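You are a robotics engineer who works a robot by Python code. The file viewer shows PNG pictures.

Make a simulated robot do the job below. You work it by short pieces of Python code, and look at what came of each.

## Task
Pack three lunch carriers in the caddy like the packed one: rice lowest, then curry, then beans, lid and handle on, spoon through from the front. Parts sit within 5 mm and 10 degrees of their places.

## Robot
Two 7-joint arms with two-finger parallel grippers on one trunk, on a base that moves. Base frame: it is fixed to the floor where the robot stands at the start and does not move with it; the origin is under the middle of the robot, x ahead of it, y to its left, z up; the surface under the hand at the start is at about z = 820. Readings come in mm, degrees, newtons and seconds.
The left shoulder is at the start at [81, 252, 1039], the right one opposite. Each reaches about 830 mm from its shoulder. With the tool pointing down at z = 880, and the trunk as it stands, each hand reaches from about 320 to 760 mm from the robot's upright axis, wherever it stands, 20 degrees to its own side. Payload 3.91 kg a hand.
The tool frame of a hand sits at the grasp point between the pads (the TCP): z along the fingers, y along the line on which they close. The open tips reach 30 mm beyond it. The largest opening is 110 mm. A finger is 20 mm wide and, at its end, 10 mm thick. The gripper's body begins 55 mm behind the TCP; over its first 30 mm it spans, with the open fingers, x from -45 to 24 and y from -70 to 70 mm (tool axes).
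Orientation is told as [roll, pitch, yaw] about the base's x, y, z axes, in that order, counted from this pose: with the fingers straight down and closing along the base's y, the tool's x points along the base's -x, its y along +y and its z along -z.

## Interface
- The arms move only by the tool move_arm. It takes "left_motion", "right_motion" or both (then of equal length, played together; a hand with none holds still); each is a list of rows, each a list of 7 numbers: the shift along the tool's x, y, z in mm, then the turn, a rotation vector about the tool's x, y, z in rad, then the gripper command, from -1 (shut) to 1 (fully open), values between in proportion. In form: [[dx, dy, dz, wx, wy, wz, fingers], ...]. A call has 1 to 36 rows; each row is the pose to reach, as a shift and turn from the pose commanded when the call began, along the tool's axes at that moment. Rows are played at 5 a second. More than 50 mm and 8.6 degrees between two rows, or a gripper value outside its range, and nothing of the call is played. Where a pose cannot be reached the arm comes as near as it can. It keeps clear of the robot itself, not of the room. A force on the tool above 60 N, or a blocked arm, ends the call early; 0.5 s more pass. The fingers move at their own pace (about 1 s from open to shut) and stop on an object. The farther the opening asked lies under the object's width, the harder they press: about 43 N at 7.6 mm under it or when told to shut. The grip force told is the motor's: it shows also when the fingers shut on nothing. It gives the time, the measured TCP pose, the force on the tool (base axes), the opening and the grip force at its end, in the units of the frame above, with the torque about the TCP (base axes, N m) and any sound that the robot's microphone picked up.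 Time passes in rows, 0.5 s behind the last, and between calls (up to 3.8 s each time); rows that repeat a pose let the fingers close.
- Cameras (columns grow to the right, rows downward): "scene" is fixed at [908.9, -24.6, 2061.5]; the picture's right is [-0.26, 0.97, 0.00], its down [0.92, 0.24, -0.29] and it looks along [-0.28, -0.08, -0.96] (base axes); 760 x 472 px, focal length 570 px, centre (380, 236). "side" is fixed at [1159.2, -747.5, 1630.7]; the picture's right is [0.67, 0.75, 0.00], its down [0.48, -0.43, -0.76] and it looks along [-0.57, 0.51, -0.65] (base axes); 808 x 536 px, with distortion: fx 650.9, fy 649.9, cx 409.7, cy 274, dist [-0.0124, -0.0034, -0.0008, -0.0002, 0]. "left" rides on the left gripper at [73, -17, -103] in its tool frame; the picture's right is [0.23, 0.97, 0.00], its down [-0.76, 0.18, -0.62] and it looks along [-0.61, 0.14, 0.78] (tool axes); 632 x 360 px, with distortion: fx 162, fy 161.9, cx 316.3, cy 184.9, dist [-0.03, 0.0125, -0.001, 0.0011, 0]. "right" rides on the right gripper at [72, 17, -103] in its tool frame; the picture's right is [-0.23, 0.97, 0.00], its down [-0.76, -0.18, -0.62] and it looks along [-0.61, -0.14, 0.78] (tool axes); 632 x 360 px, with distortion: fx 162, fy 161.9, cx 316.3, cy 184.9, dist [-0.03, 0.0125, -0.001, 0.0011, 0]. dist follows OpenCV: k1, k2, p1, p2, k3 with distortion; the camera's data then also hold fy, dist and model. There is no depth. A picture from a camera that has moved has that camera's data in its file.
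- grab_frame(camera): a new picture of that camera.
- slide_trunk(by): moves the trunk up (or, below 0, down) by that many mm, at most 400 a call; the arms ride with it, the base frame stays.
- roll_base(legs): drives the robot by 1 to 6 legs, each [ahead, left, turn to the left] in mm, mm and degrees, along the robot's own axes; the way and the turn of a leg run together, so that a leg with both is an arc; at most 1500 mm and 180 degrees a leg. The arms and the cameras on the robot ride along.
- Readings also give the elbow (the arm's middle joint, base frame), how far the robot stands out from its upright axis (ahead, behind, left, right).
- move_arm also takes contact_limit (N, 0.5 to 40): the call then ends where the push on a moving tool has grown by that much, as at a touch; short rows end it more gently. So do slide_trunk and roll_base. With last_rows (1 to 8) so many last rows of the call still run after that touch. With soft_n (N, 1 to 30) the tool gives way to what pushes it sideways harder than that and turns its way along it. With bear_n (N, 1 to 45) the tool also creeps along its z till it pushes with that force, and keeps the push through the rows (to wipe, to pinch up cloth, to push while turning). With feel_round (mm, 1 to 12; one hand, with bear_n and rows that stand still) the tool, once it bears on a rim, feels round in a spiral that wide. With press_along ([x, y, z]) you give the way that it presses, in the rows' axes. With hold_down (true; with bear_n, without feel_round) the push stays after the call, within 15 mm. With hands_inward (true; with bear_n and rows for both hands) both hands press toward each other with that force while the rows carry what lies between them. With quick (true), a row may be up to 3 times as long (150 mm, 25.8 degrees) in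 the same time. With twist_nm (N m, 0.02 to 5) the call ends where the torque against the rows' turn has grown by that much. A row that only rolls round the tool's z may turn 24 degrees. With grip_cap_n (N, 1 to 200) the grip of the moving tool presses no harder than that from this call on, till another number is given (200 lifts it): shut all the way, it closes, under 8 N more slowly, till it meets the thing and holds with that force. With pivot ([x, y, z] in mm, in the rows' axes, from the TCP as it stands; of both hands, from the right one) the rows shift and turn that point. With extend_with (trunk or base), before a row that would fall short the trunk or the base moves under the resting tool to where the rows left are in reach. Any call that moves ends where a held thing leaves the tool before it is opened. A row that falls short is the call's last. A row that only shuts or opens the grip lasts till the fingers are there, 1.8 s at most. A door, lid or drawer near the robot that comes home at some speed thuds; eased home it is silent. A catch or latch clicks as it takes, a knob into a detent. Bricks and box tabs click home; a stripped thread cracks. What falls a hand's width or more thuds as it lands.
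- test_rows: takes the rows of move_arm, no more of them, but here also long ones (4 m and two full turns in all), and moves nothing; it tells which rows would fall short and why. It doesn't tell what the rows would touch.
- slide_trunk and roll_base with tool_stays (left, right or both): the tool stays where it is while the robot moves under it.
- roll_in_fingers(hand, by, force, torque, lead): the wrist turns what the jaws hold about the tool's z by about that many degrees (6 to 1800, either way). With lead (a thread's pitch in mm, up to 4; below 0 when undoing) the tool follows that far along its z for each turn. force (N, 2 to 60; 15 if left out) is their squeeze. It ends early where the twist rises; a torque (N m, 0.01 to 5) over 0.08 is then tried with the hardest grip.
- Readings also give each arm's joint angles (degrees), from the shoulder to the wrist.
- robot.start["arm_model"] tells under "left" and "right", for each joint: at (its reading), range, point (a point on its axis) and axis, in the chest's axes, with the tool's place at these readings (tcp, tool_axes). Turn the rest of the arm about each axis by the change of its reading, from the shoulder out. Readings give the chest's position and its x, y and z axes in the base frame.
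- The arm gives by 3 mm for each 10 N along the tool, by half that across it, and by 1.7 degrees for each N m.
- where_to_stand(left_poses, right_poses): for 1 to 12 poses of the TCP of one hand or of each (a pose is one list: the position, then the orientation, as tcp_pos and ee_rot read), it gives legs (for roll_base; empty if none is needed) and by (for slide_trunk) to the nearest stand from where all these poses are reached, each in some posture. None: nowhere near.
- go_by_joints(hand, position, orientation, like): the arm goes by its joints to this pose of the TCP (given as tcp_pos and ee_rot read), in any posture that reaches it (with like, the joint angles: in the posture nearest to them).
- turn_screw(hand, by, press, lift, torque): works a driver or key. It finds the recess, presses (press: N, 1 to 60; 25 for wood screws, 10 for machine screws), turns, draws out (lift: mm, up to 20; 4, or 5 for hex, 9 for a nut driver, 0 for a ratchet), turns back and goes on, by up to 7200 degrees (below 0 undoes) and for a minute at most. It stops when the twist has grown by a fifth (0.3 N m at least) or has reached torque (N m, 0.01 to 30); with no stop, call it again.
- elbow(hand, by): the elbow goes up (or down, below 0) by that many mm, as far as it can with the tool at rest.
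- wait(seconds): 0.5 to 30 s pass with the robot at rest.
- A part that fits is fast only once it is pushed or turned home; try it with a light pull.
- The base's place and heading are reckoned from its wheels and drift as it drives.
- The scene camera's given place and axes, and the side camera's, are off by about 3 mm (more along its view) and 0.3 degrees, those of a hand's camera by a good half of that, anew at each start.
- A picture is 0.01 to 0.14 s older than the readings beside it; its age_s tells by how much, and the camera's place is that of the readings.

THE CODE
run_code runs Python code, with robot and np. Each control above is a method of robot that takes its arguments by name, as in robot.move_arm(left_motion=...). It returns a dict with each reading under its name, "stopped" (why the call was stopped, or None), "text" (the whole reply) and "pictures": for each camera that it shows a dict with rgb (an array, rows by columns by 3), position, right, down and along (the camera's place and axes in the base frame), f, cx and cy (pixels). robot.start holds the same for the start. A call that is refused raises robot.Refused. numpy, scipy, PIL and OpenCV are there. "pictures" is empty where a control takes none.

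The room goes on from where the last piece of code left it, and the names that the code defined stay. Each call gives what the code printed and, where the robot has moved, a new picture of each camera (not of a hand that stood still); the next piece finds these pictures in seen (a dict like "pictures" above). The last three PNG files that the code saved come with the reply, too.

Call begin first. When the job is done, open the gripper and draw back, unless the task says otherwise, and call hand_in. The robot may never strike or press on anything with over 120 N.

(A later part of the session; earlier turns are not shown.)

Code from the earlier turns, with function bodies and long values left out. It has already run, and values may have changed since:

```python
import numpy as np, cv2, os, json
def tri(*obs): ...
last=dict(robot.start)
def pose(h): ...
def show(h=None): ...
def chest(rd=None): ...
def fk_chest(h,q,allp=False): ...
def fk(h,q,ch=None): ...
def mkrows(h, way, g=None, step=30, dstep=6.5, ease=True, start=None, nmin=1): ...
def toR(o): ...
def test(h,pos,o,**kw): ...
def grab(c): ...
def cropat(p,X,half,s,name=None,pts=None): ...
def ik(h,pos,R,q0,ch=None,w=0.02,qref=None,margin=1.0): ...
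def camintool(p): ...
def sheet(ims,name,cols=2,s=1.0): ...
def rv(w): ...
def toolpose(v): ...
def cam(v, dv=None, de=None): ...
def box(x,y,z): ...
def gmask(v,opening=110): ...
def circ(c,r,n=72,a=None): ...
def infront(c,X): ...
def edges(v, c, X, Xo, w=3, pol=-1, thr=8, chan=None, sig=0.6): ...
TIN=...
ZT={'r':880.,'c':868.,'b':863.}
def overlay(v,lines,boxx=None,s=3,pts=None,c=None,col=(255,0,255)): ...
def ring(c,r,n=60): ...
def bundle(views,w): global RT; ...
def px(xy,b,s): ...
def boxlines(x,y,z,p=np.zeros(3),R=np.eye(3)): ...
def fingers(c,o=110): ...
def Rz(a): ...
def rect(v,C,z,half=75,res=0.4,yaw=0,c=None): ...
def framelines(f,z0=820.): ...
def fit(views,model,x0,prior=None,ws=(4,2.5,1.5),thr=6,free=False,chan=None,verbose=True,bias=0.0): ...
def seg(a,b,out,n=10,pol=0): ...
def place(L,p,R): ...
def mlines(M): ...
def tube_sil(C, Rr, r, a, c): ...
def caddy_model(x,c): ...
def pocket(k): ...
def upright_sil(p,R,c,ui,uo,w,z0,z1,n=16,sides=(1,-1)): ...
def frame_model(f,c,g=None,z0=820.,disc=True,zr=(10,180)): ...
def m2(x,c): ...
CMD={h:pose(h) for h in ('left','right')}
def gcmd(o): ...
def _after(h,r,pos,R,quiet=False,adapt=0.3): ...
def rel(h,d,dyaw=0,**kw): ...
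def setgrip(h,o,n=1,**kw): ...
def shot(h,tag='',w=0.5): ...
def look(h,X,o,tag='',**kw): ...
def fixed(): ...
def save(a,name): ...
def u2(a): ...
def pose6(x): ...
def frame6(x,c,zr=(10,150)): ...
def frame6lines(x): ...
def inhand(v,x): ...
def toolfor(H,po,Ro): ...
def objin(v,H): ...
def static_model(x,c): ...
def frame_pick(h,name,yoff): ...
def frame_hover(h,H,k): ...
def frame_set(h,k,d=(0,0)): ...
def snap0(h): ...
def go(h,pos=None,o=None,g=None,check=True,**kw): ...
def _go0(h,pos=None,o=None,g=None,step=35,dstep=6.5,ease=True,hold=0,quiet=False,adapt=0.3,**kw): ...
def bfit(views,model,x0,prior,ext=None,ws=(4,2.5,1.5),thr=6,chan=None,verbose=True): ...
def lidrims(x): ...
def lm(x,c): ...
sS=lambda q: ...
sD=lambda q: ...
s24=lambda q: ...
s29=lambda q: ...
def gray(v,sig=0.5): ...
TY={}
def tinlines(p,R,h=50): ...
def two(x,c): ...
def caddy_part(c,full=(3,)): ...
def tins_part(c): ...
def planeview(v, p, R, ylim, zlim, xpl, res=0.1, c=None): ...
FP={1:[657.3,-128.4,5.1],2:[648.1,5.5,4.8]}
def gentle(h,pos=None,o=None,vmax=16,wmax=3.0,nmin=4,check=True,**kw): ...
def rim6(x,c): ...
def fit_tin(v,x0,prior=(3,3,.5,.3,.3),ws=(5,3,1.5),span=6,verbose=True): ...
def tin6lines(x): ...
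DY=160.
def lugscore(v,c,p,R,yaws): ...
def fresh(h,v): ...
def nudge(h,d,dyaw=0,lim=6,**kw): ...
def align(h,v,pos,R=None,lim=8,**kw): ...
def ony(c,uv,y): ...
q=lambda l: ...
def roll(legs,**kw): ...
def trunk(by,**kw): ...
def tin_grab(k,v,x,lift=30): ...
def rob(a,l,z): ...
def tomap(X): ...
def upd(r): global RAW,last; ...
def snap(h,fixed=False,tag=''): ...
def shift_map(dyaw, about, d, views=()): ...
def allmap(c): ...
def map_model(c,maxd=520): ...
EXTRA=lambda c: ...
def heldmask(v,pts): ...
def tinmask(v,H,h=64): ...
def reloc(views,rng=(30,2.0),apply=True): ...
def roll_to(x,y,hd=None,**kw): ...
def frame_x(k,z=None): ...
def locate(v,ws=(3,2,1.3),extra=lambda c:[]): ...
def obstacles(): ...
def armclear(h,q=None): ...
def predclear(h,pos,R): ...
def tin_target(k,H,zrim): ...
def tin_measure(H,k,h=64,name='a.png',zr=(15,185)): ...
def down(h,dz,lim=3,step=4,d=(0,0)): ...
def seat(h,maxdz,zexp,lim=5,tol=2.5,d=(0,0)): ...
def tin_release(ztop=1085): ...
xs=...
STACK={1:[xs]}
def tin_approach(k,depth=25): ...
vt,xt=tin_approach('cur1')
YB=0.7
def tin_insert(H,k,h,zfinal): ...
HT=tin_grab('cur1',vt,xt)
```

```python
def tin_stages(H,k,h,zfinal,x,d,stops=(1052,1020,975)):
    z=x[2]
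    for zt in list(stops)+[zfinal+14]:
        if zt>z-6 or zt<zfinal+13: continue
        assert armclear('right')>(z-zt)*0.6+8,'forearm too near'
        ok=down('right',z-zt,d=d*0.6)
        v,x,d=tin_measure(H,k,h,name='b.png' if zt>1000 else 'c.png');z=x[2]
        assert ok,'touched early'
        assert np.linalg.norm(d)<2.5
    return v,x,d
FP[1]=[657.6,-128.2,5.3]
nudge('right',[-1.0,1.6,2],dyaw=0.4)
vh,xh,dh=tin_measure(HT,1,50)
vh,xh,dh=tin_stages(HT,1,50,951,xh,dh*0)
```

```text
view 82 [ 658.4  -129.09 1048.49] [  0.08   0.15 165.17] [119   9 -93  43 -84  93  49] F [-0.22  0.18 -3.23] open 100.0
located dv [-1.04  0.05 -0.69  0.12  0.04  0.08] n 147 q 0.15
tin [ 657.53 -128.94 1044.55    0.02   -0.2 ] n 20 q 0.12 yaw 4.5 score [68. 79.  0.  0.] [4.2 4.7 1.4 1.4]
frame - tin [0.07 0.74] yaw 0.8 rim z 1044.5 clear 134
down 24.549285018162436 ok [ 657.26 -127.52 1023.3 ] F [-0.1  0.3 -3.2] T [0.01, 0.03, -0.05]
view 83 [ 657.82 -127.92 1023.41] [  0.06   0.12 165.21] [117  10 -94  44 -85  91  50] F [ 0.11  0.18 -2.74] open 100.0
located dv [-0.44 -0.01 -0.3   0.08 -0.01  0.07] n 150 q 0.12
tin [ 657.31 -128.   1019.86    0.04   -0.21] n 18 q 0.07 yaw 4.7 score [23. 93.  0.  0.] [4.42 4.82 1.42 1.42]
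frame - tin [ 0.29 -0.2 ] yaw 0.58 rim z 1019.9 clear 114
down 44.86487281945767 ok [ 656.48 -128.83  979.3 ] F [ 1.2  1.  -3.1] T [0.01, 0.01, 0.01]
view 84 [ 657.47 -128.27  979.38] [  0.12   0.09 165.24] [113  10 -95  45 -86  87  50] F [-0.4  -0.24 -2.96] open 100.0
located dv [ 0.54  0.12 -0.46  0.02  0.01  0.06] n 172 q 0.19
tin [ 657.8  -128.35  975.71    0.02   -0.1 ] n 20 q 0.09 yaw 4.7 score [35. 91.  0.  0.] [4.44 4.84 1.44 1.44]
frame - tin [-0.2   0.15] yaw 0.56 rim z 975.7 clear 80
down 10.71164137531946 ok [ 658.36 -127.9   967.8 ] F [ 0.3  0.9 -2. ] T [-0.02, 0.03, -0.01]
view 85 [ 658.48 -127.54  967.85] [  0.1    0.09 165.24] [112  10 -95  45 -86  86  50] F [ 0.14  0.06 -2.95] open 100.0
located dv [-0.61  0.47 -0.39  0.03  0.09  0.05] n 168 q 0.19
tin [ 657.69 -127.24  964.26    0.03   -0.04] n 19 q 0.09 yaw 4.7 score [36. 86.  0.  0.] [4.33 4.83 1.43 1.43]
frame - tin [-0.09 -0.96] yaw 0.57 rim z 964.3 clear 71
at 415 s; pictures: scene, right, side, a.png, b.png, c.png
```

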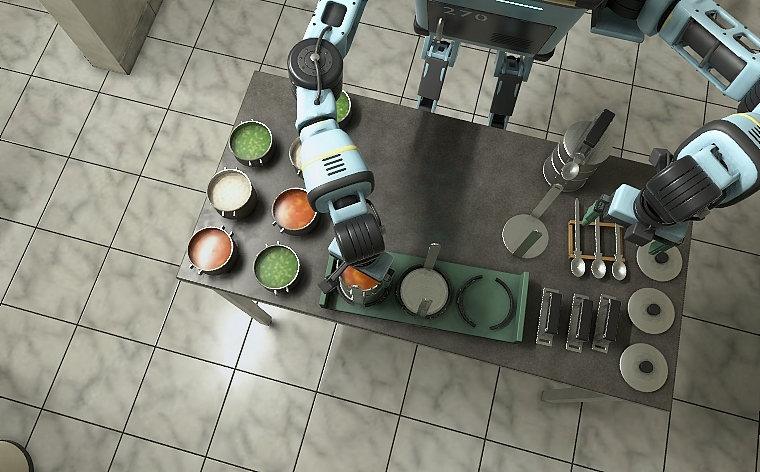

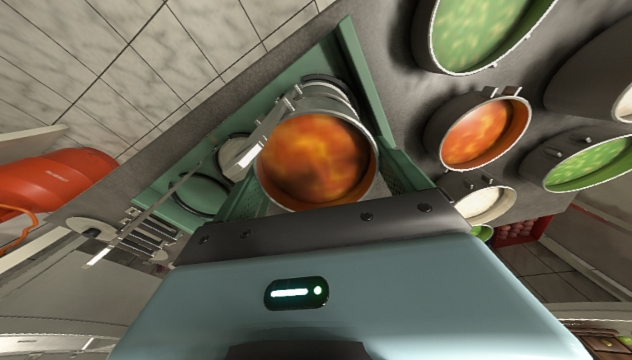

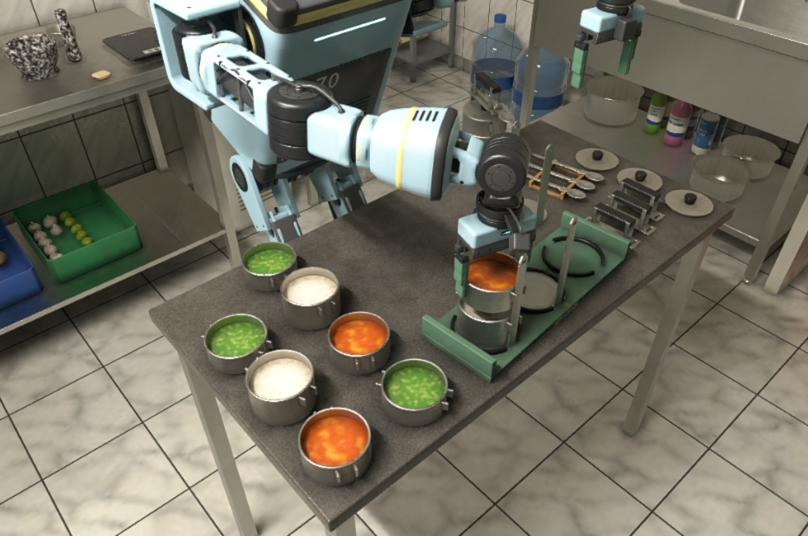

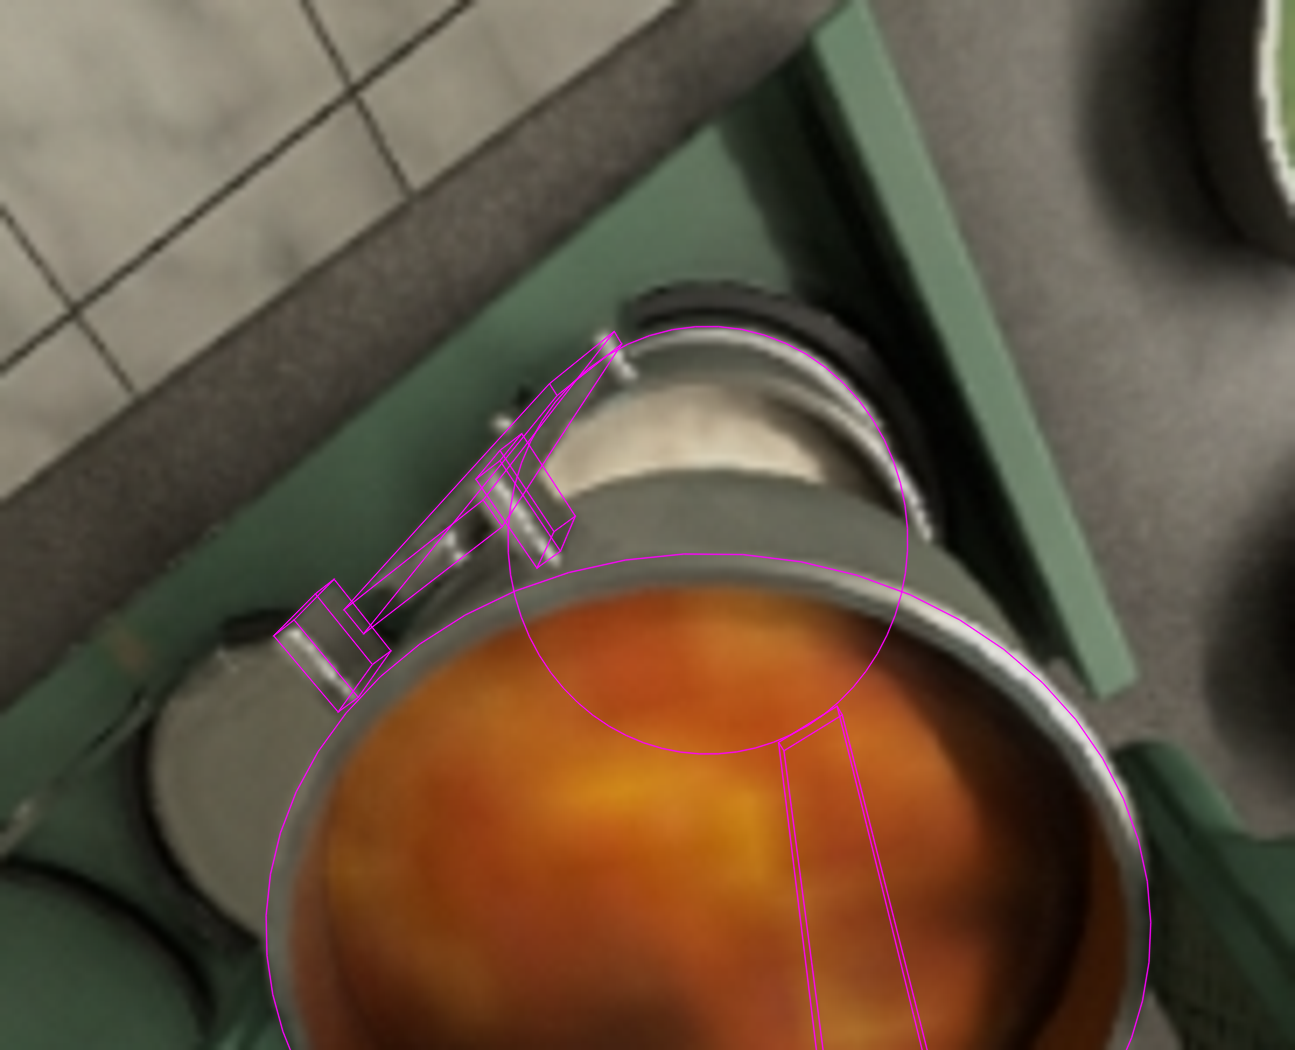

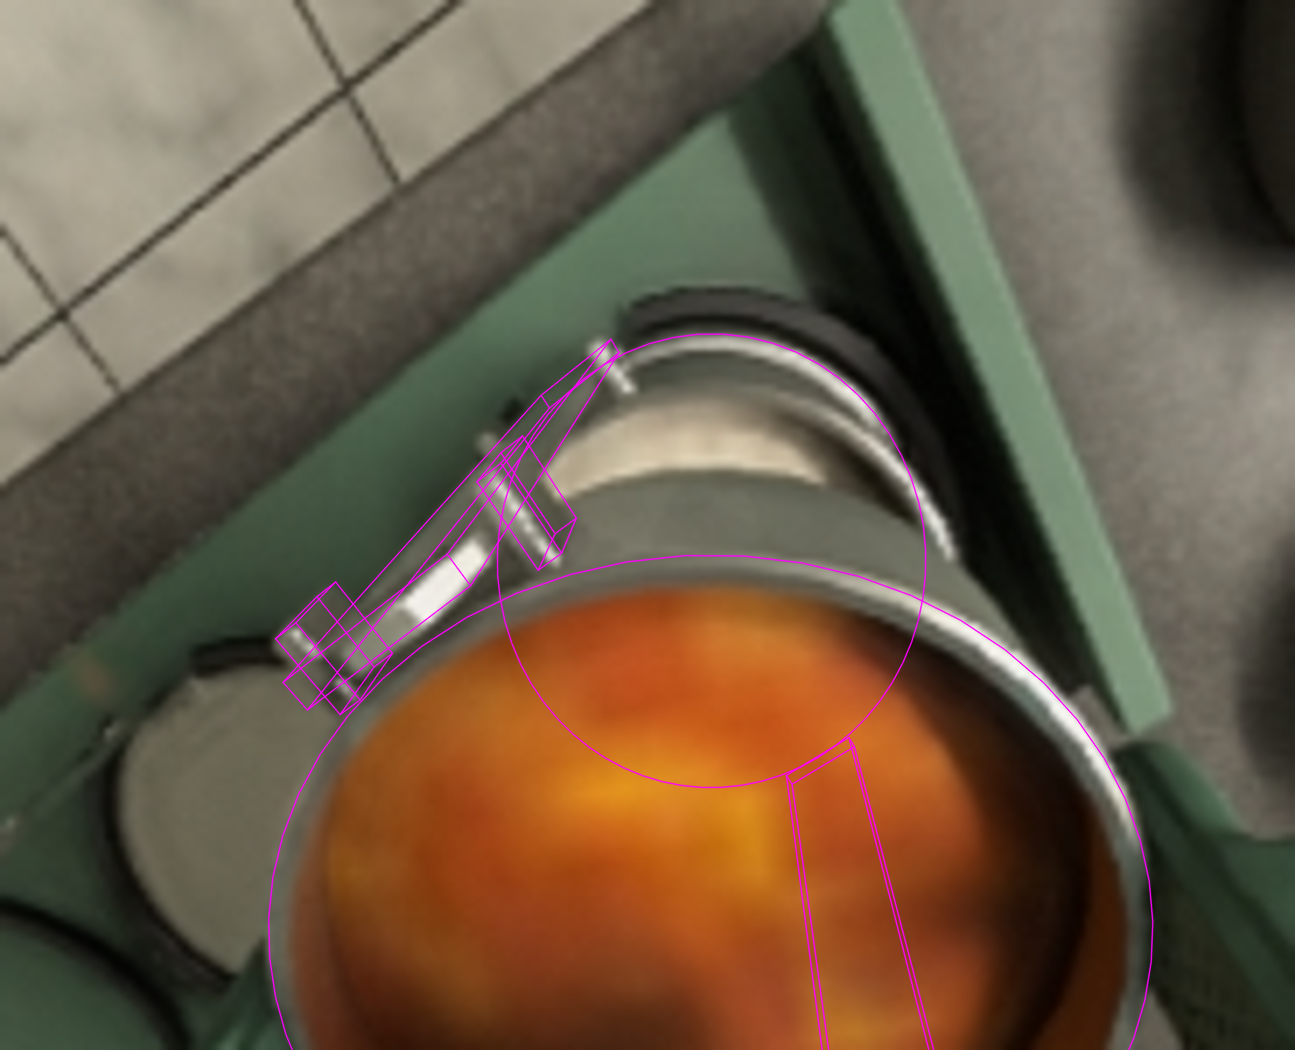

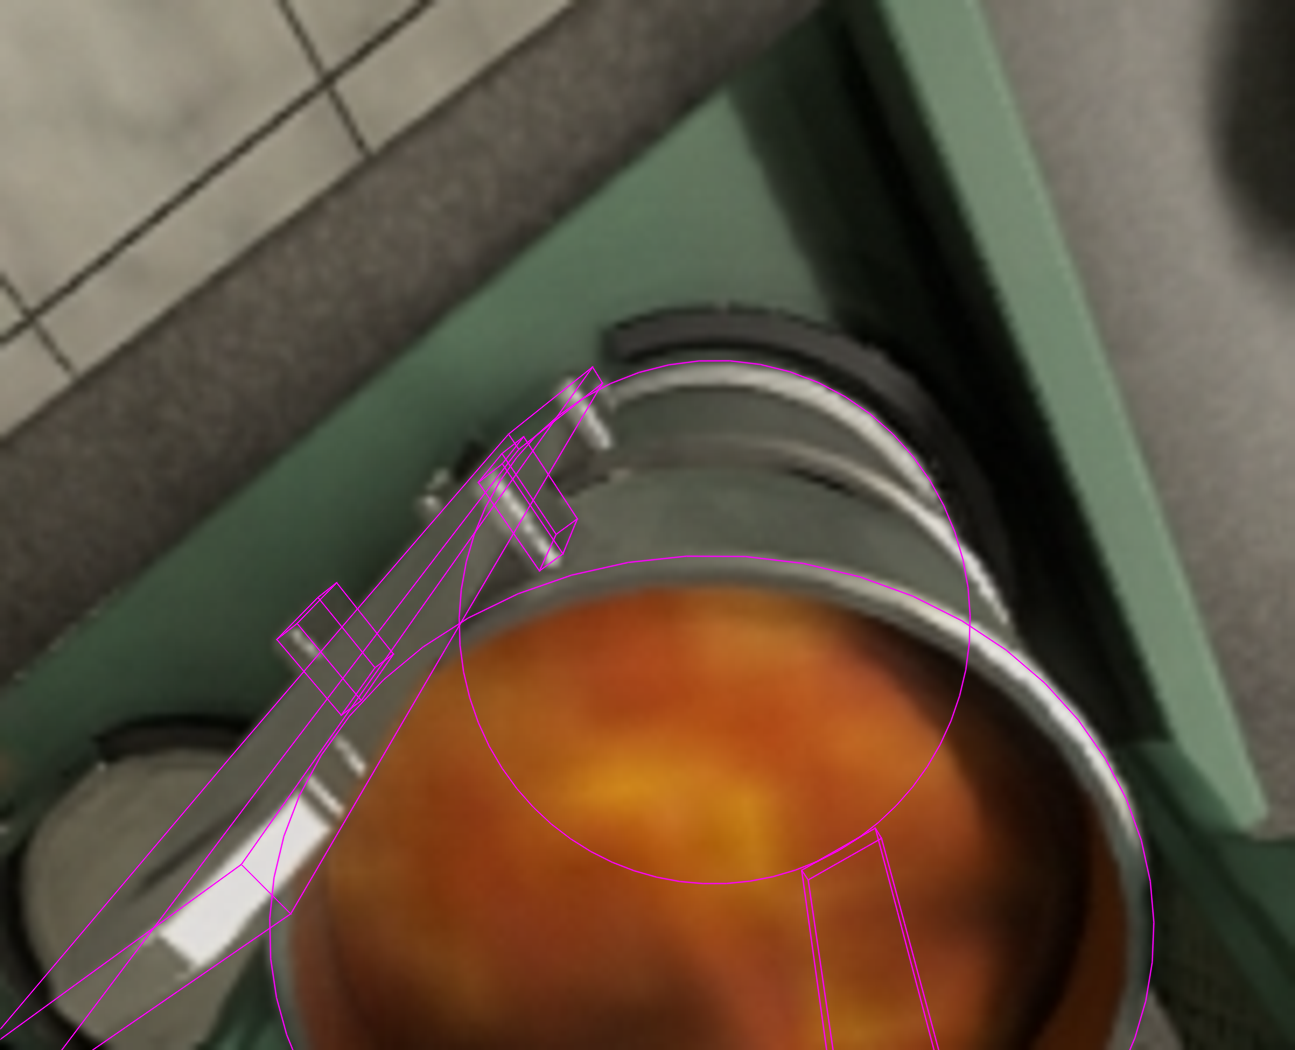

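```python
dd=STACK[1][0][:2]-xh[:2];print(dd)
good=seat('right',24,951+3.4,d=dd*0.8,tol=6)
vh,xh,dh=tin_measure(HT,1,50)
Sx,Dx=fixed();save(overlay(Dx,[],(440,240,550,370),8),'b.png')
```

```text
[ 0.22 -1.55]
down 24 TOUCH [ 658.67 -128.39  949.  ] F [ 0.1  0.8 -1.7] T [0.0, -0.03, 0.04]
rest at z 949.0 (expected 954.4) mean F [-0.34, 0.13, -2.09] T [0.08, 0.02, 0.0]
view 86 [ 658.83 -128.25  949.63] [ -0.    -0.   165.23] [111  10 -96  44 -87  85  50] F [-0.12  0.74 -2.57] open 100.0
located dv [-0.48 -0.16 -0.45 -0.01  0.07  0.07] n 146 q 0.18
tin [ 658.25 -128.52  945.94    0.09    0.  ] n 18 q 0.06 yaw 4.6 score [39. 98.  0.  0.] [4.34 4.74 1.44 1.44]
frame - tin [-0.65  0.32] yaw 0.66 rim z 945.9 clear 56
at 419 s; pictures: scene, right, side, a.png, b.png
```

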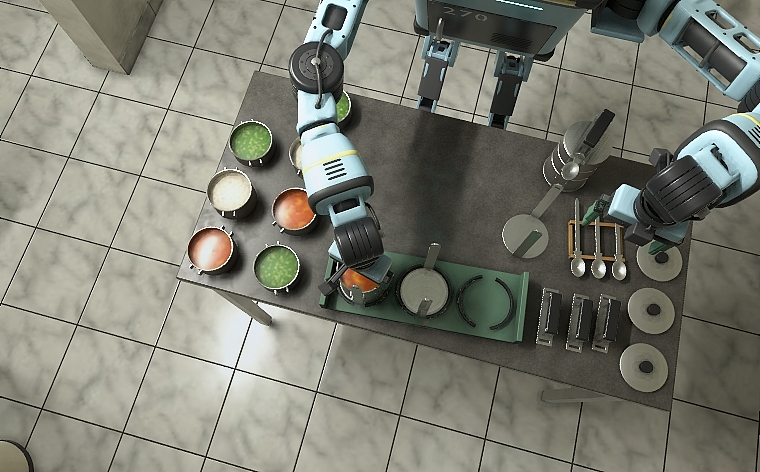

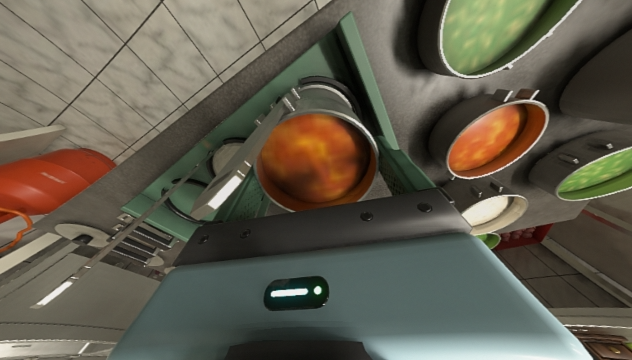

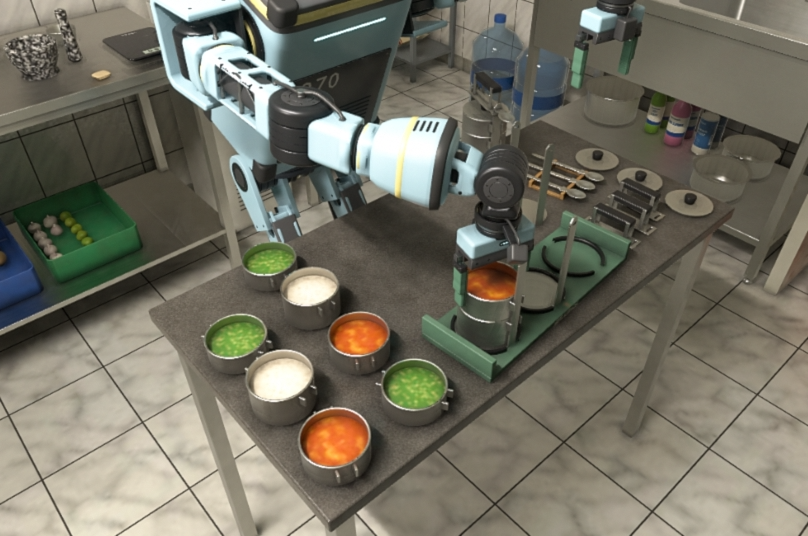

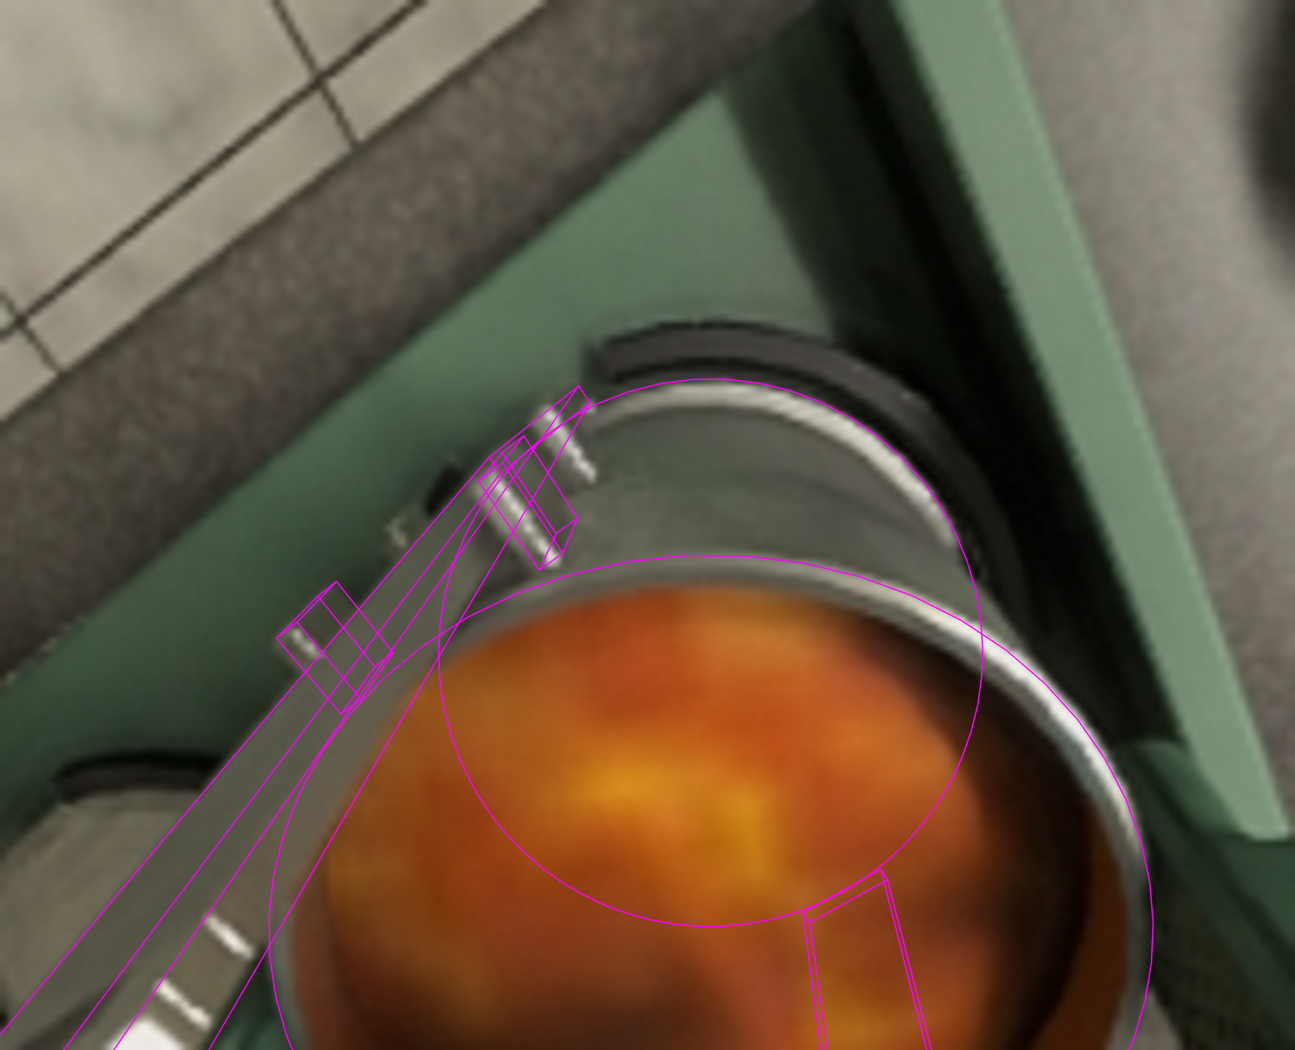

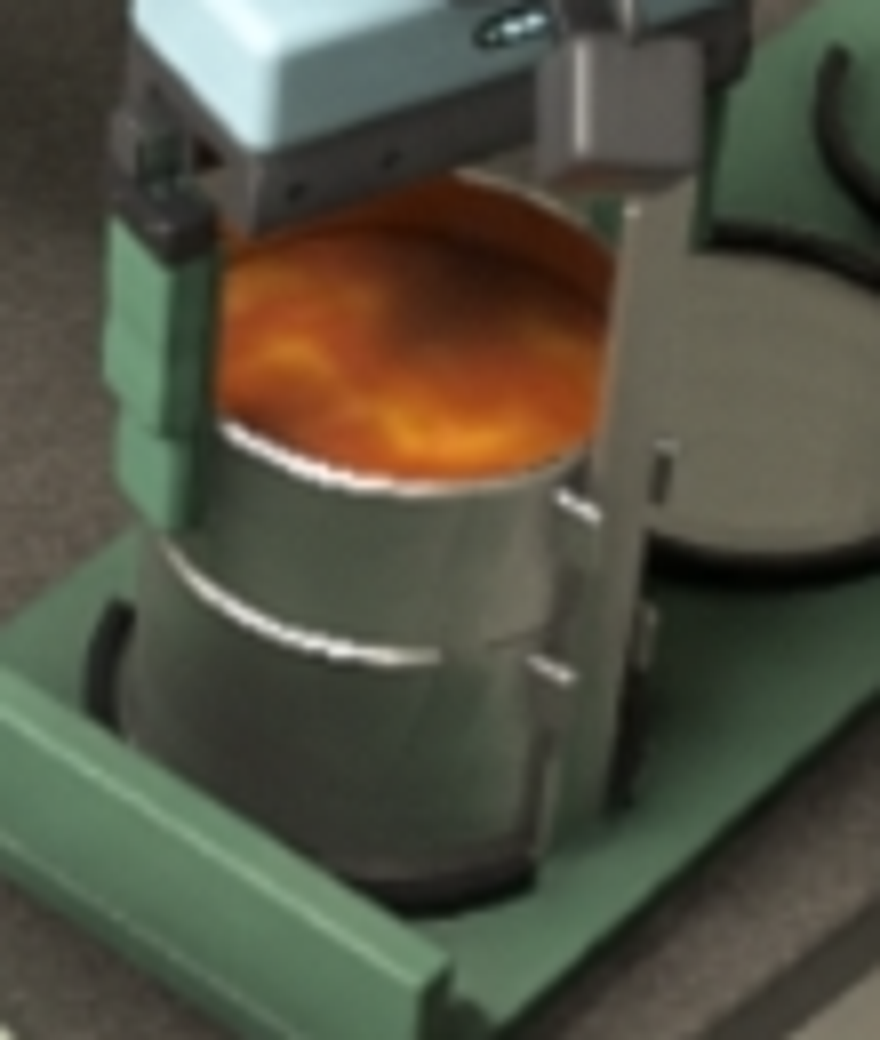

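```python
def tin_after(k,z):
    tin_release()
    v=shot('right');locate(v)
    x=fit_tin(v,[*FP[k][:2],z,0,0,FP[k][2]],prior=(3,3,3,.7,.7))
    save(overlay(v,tin6lines(x)+frame6lines(frame_x(k)),(215,30,400,200),5),'c.png');STACK.setdefault(k,[]).append(x);return x
xs=tin_after(1,946)
go('right',[480,-250,1090],[0,0,160])
go('right',[340,-310,970],[0,0,146])
vt,xt=tin_approach('bean1')
```

```text
right pos [ 656.59 -129.33  950.8 ] rot [  0.     0.1  165.16] F [-0.4  0.1  0.1] T [-0.01, 0.0, 0.02] open 110.0 gf 0.0 q [111, 10, -96, 45, -87, 85, 50]
view 87 [ 658.55 -127.81 1086.  ] [ -0.01   0.07 165.19] [122   8 -92  40 -83  97  48] F [-0.04 -0.07 -0.15] open 110.0
located dv [-0.81 -0.79 -0.2   0.05  0.04  0.09] n 153 q 0.15
tin [ 658.08 -129.2   946.7     0.15   -0.47] n 79 q 0.12 yaw 5.9 score [29. 37. 17. 50.] [4.8 6.2 6.5 5.8]
Traceback (most recent call last):
  File "code68", line 10, in <module>
    vt,xt=tin_approach('bean1')
          ~~~~~~~~~~~~^^^^^^^^^
  File "code63", line 5, in tin_approach
    v=look(h,[*C,zr+62],[0,0,TY[k]+DY],g=1.0)
  File "code19", line 42, in look
    go(h,X,o,**kw);return shot(h,tag)
    ~~^^^^^^^^^^^^
  File "code29", line 10, in go
    if 'every row is in reach' not in t: raise RuntimeError('reach: '+t)
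                                         ^^^^^^^^^^^^^^^^^^^^^^^^^^^^^^^
RuntimeError: reach: right hand would fall short: row 2 (row 2: joint 4 at its end (1 is at the shoulder); short by 27.0 mm and 0.0 degrees; the last pose is in reach with the trunk moved by 50.0 mm; with extend_with the robot looks for a place from which the rows are in reach)
at 431 s; pictures: scene, right, side, c.png
```

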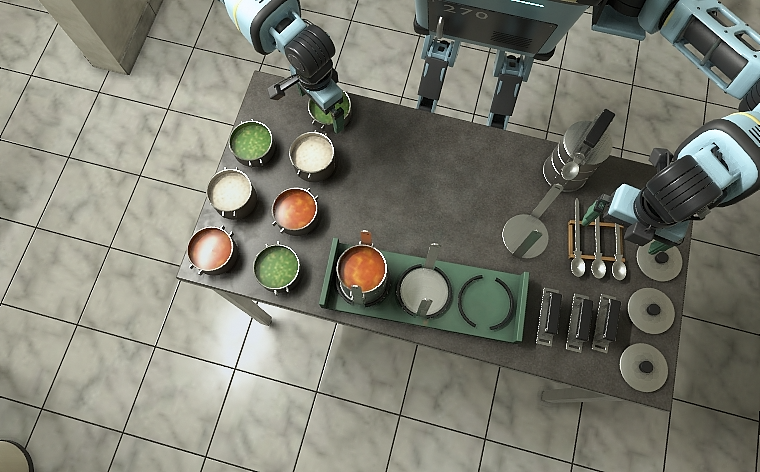

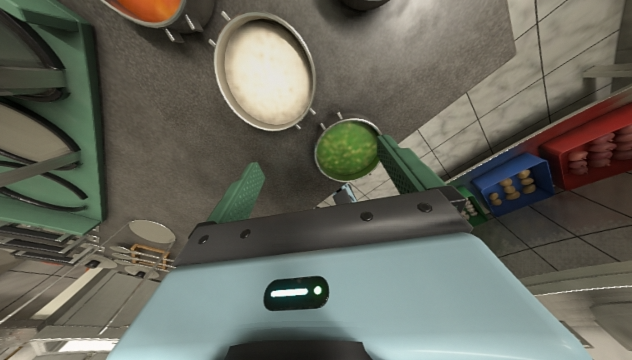

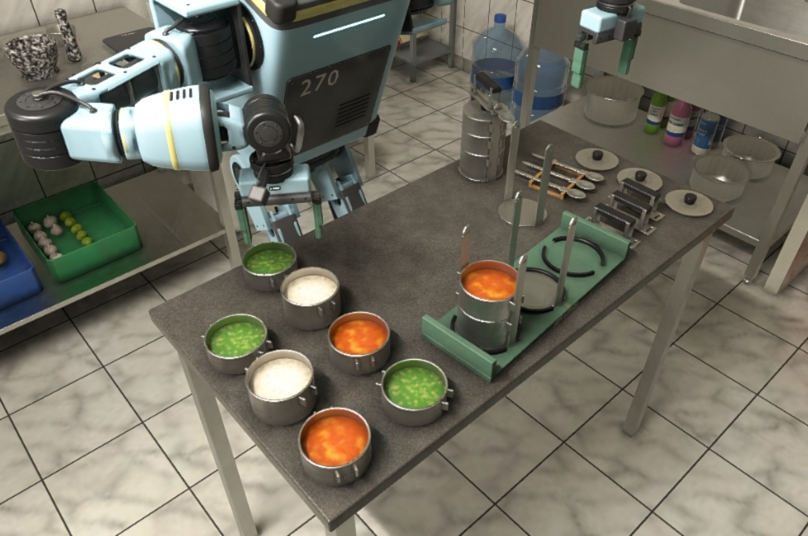

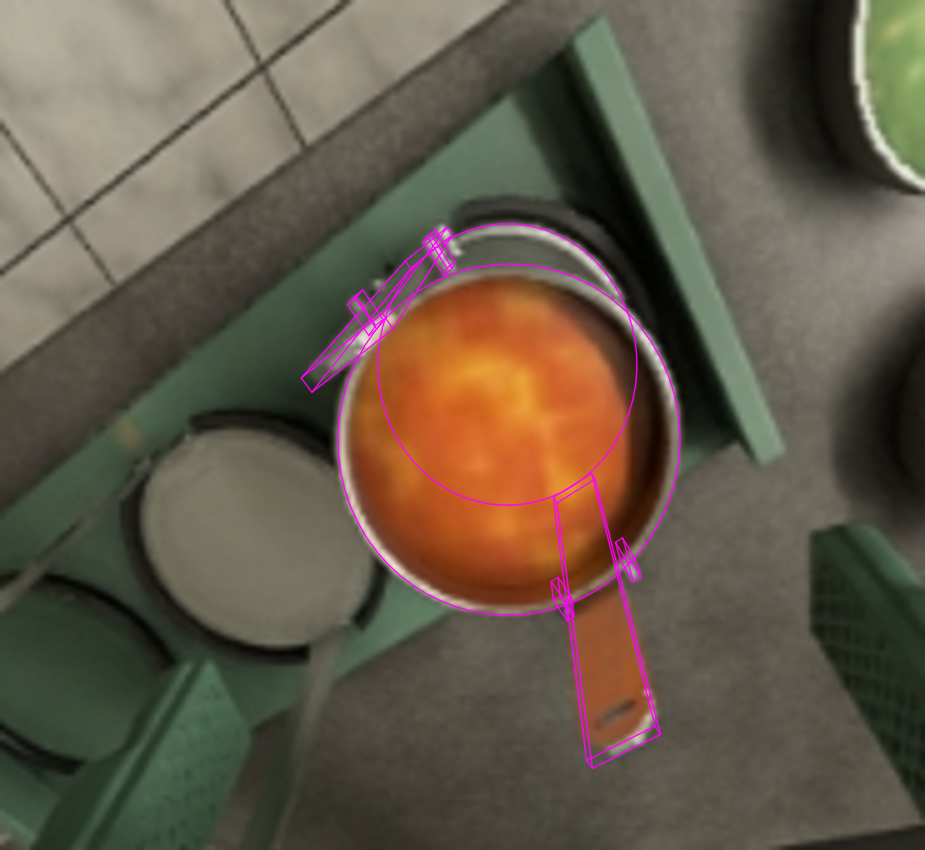

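```python
trunk(min(65,last['trunk travel left (down, up)'][1]-5))
print(test('right',[*TIN['bean1'],924],[0,0,145]))
vt,xt=tin_approach('bean1')
```

```text
trunk [-507.0, 7.0] chest [  -6.87   -4.56 1257.3 ] [ 0.99  0.01 -0.16] out [578.0, 280.0, 523.0, 624.0] None [ 522.52  301.94 1202.4 ] [ 339.97 -309.09 1034.9 ]
every row is in reach
view 88 [ 275.84 -317.97  925.22] [ -0.16   0.33 145.04] [  53   74  -70  135 -116   81   96] F [-0.13  0.27  0.06] open 110.0
tin [ 278.71 -315.83  862.63    0.23    0.06] n 70 q 0.14 yaw -15.3 score [108. 111.   7.  -2.] [-15.3 -15.2  -9.3 -19.5]
align by [  2.86   2.14 -27.27] [ 0.06  0.37 -0.19]
view 89 [ 279.43 -314.99  897.36] [ -0.06   0.35 144.55] [  50   72  -72  132 -120   79   97] F [ 0.06 -0.36  0.22] open 110.0
tin [ 278.54 -316.31  862.57    0.17    0.04] n 64 q 0.10 yaw -15.4 score [104. 113.   5.   5.] [-15.45 -15.35 -12.75 -17.65]
align by [-0.9  -1.32  0.59] [0. 0. 0.]
view 90 [ 278.81 -316.02  867.66] [ -0.1    0.35 144.54] [  48   70  -73  128 -124   76   96] F [0.03 0.06 0.02] open 110.0
tin [ 278.01 -315.97  862.45    0.09   -0.08] n 32 q 0.14 yaw -15.6 score [87. 95.  0.  0.] [-15.75 -15.55 -21.15 -21.15]
tool - tin [ 0.8  -0.04  5.21]
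at 439 s; pictures: scene, right, left, side, a.png, b.png
```

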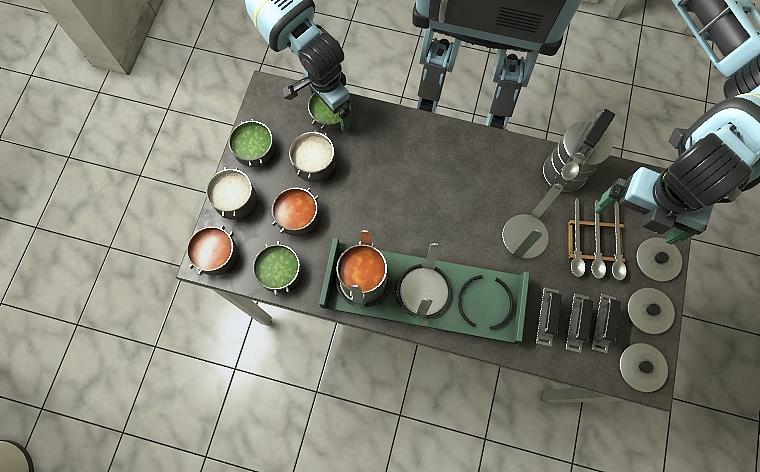

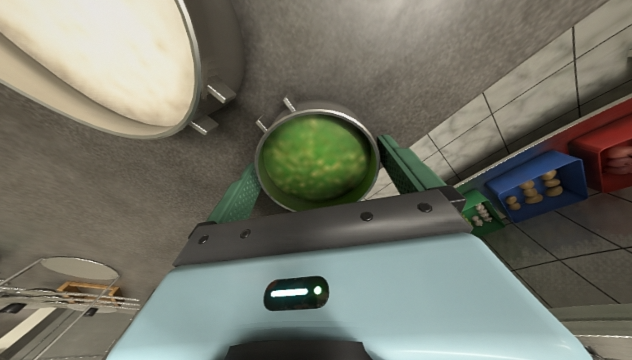

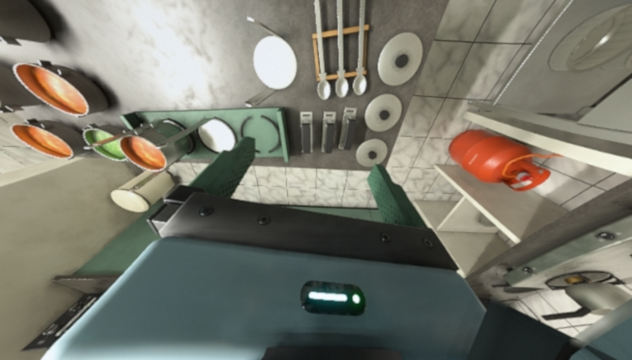

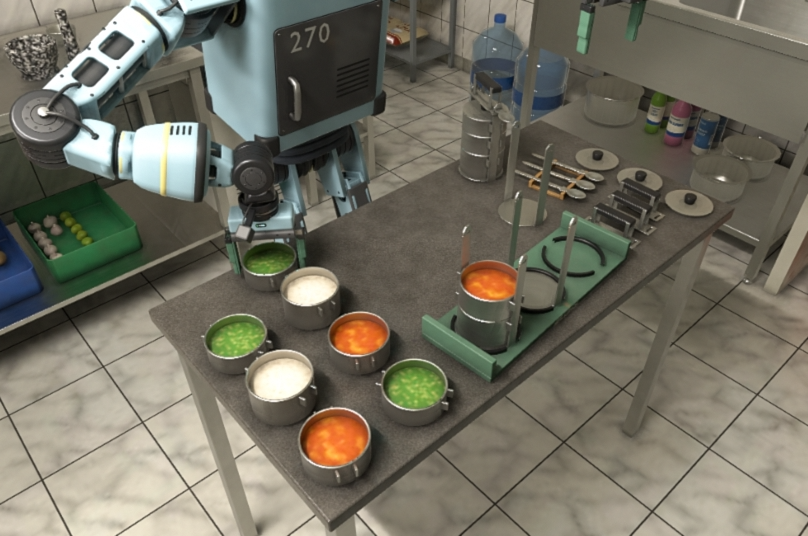

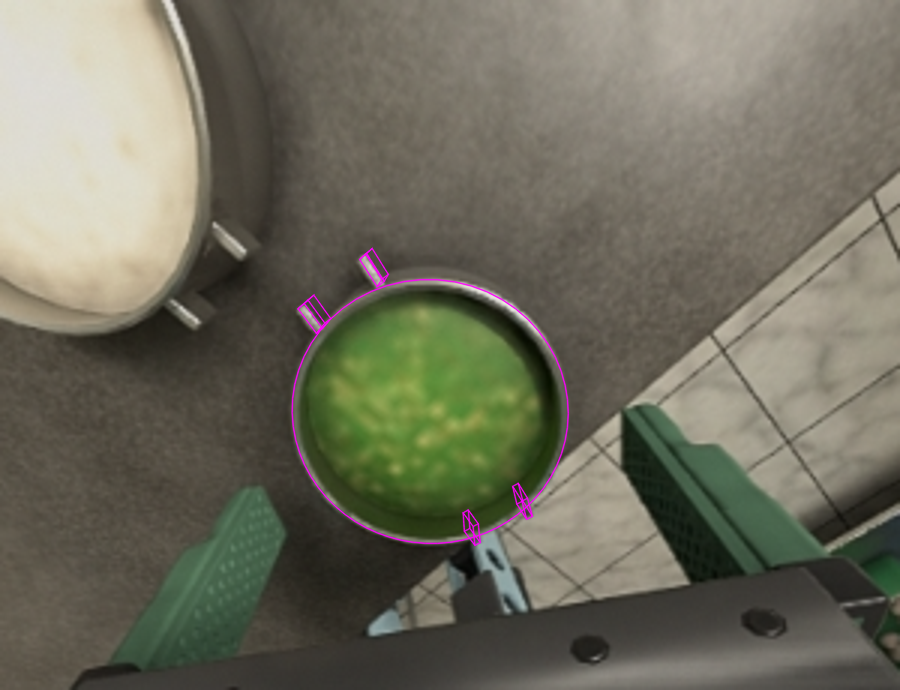

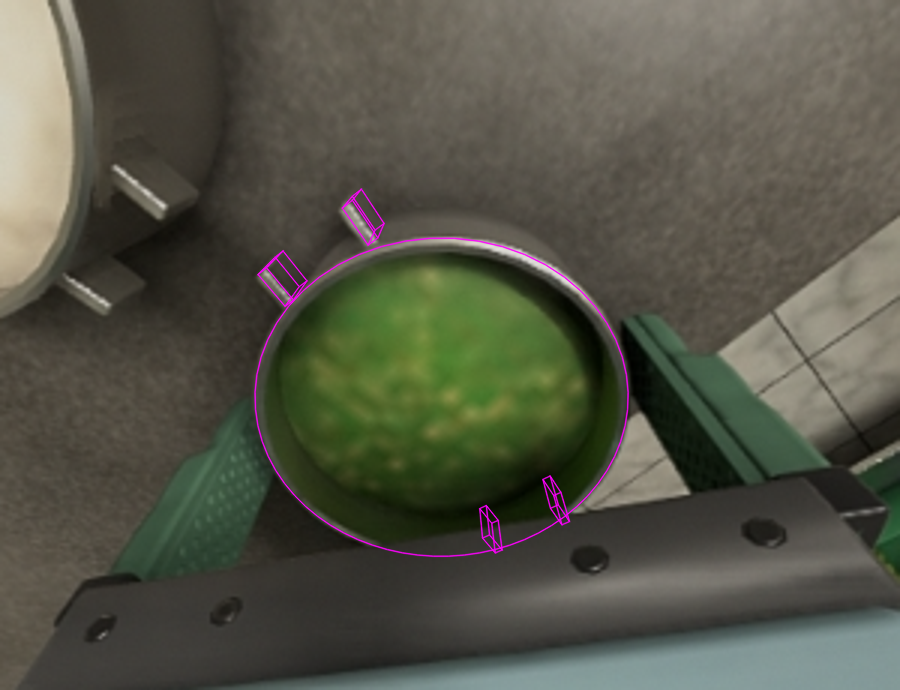

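```python
def tin_insert(H,k,h,zfinal):
    p,R=toolfor(H,[FP[k][0],FP[k][1],1027+14+h],Rz(FP[k][2]-YB))
    assert CMD['right'][0][2]>p[2]-1
    gentle('right',[p[0],p[1],max(p[2]+8,min(CMD['right'][0][2],p[2]+15))],R,vmax=13);gentle('right',p,R,vmax=5)
    print('predicted clearance at the bottom',predclear('right',*toolfor(H,[FP[k][0],FP[k][1],zfinal],Rz(FP[k][2]))))
    v,x,d=tin_measure(H,k,h);dy=FP[k][2]-YB-x[5]
    nudge('right',[*d,-9],dyaw=dy,step=3)
    v,x,d=tin_measure(H,k,h)
    assert np.linalg.norm(d)<1.6
    return tin_stages(H,k,h,zfinal,x,d,stops=(1053,1020,975))
HT=tin_grab('bean1',vt,xt)
gentle('right',[290,-316,975],vmax=12)
gentle('right',[470,-270,1172],[0,0,160],vmax=13)
trunk(-40);trunk(-35)
vh,xh,dh=tin_insert(HT,1,44,985.5)
```

```text
right pos [ 278.21 -316.24  868.8 ] rot [  0.3    0.   144.46] F [0.2 0.3 0.5] T [-0.02, 0.04, -0.02] open 100.1 gf 42.1 q [48, 70, -73, 128, -123, 76, 96]
view 91 [ 278.37 -317.93  898.81] [  0.43  -0.08 144.48] [  50   72  -71  132 -120   79   96] F [-0.06 -0.19 -1.97] open 100.1
tin [ 277.99 -317.77  893.98   -0.06   -0.26] n 28 q 0.05 yaw -15.7 score [92. 96.  0.  0.] [-15.95 -15.55 -21.65 -21.65]
H [-0.4   0.05  4.83] [ -0.38  -0.49 160.24]
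right pos [ 279.35 -318.32  899.2 ] rot [  0.5   -0.1  144.46] F [ 0.1 -0.1 -1.1] T [0.01, 0.01, 0.0] open 100.1 gf 41.6 q [50, 72, -71, 132, -120, 79, 96]
trunk [-467.0, 47.0] chest [  21.86   -5.88 1217.6 ] [ 0.95  0.01 -0.31] out [575.0, 280.0, 544.0, 561.0] None [ 521.2   303.01 1165.6 ] [ 469.69 -268.95 1133.9 ]
trunk [-432.0, 82.0] chest [  36.73   -4.27 1183.  ] [ 0.92  0.01 -0.39] out [575.0, 280.0, 552.0, 565.0] None [ 521.01  302.31 1131.8 ] [ 470.11 -270.04 1099.3 ]
predicted clearance at the bottom (81, np.float64(0.0), [112, 10, -87, 44, -93, 92, 50])
view 92 [ 656.58 -128.5  1090.26] [  0.31  -0.13 164.64] [121   8 -84  40 -90 101  48] F [-0.01 -0.59 -1.37] open 100.1
located dv [-0.23  0.01 -0.5   0.13 -0.03  0.03] n 146 q 0.14
tin [ 655.97 -128.43 1084.91    0.21   -0.39] n 21 q 0.07 yaw 4.4 score [59. 63.  0.  0.] [4.14 4.54 1.44 1.44]
frame - tin [1.63 0.23] yaw 0.86 rim z 1084.9 clear 160
view 93 [ 658.73 -128.   1080.96] [  0.3   -0.25 165.04] [120   8 -84  40 -90 100  48] F [ 0.02 -0.09 -1.66] open 100.1
located dv [-0.38 -0.18 -0.41  0.12 -0.01  0.11] n 146 q 0.14
tin [ 657.9  -128.17 1075.74    0.27   -0.27] n 21 q 0.08 yaw 4.9 score [69. 71.  0.  0.] [4.62 5.12 1.92 1.92]
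frame - tin [-0.3  -0.03] yaw 0.38 rim z 1075.7 clear 153
down 22.743557400390046 ok [ 659.38 -128.67 1058.2 ] F [-0.6 -0.5 -1.5] T [0.01, 0.02, -0.02]
view 94 [ 659.54 -128.67 1058.6 ] [  0.33  -0.29 165.13] [118   8 -85  41 -91  98  49] F [-0.23 -0.22 -1.47] open 100.1
located dv [-0.23  0.4  -0.42  0.16 -0.04  0.02] n 150 q 0.14
tin [ 658.87 -128.23 1053.28    0.31   -0.24] n 19 q 0.08 yaw 4.8 score [65. 51.  0.  0.] [4.61 5.01 1.91 1.91]
frame - tin [-1.27  0.03] yaw 0.49 rim z 1053.3 clear 135
down 33.278087402361734 ok [ 660.17 -128.36 1025.6 ] F [-1.  -0.6 -1.9] T [0.01, 0.03, -0.02]
view 95 [ 659.34 -127.91 1025.29] [  0.32  -0.29 165.06] [115   9 -86  44 -92  95  50] F [-0.07  0.08 -1.18] open 100.1
located dv [-0.49 -0.08 -0.85  0.09 -0.03  0.09] n 140 q 0.14
tin [ 658.3  -128.07 1019.6     0.23   -0.18] n 18 q 0.05 yaw 5.0 score [26. 75.  0.  0.] [4.71 5.11 1.91 1.91]
frame - tin [-0.7  -0.13] yaw 0.29 rim z 1019.6 clear 109
down 20.102486622347783 ok [ 659.66 -127.47 1006.5 ] F [ 0.2  0.6 -1.5] T [-0.01, 0.03, -0.01]
view 96 [ 659.39 -127.63 1005.05] [  0.3   -0.24 165.09] [114  10 -86  44 -92  94  50] F [ 0.15 -0.2  -1.56] open 100.0
located dv [-0.43 -0.18 -0.43  0.02  0.03  0.06] n 181 q 0.17
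tin [ 658.47 -127.87  999.81    0.15   -0.16] n 18 q 0.10 yaw 5.0 score [38. 84.  0.  0.] [4.62 5.12 1.92 1.92]
frame - tin [-0.87 -0.33] yaw 0.28 rim z 999.8 clear 92
at 472 s; pictures: scene, right, left, side, a.png, b.png, c.png
```

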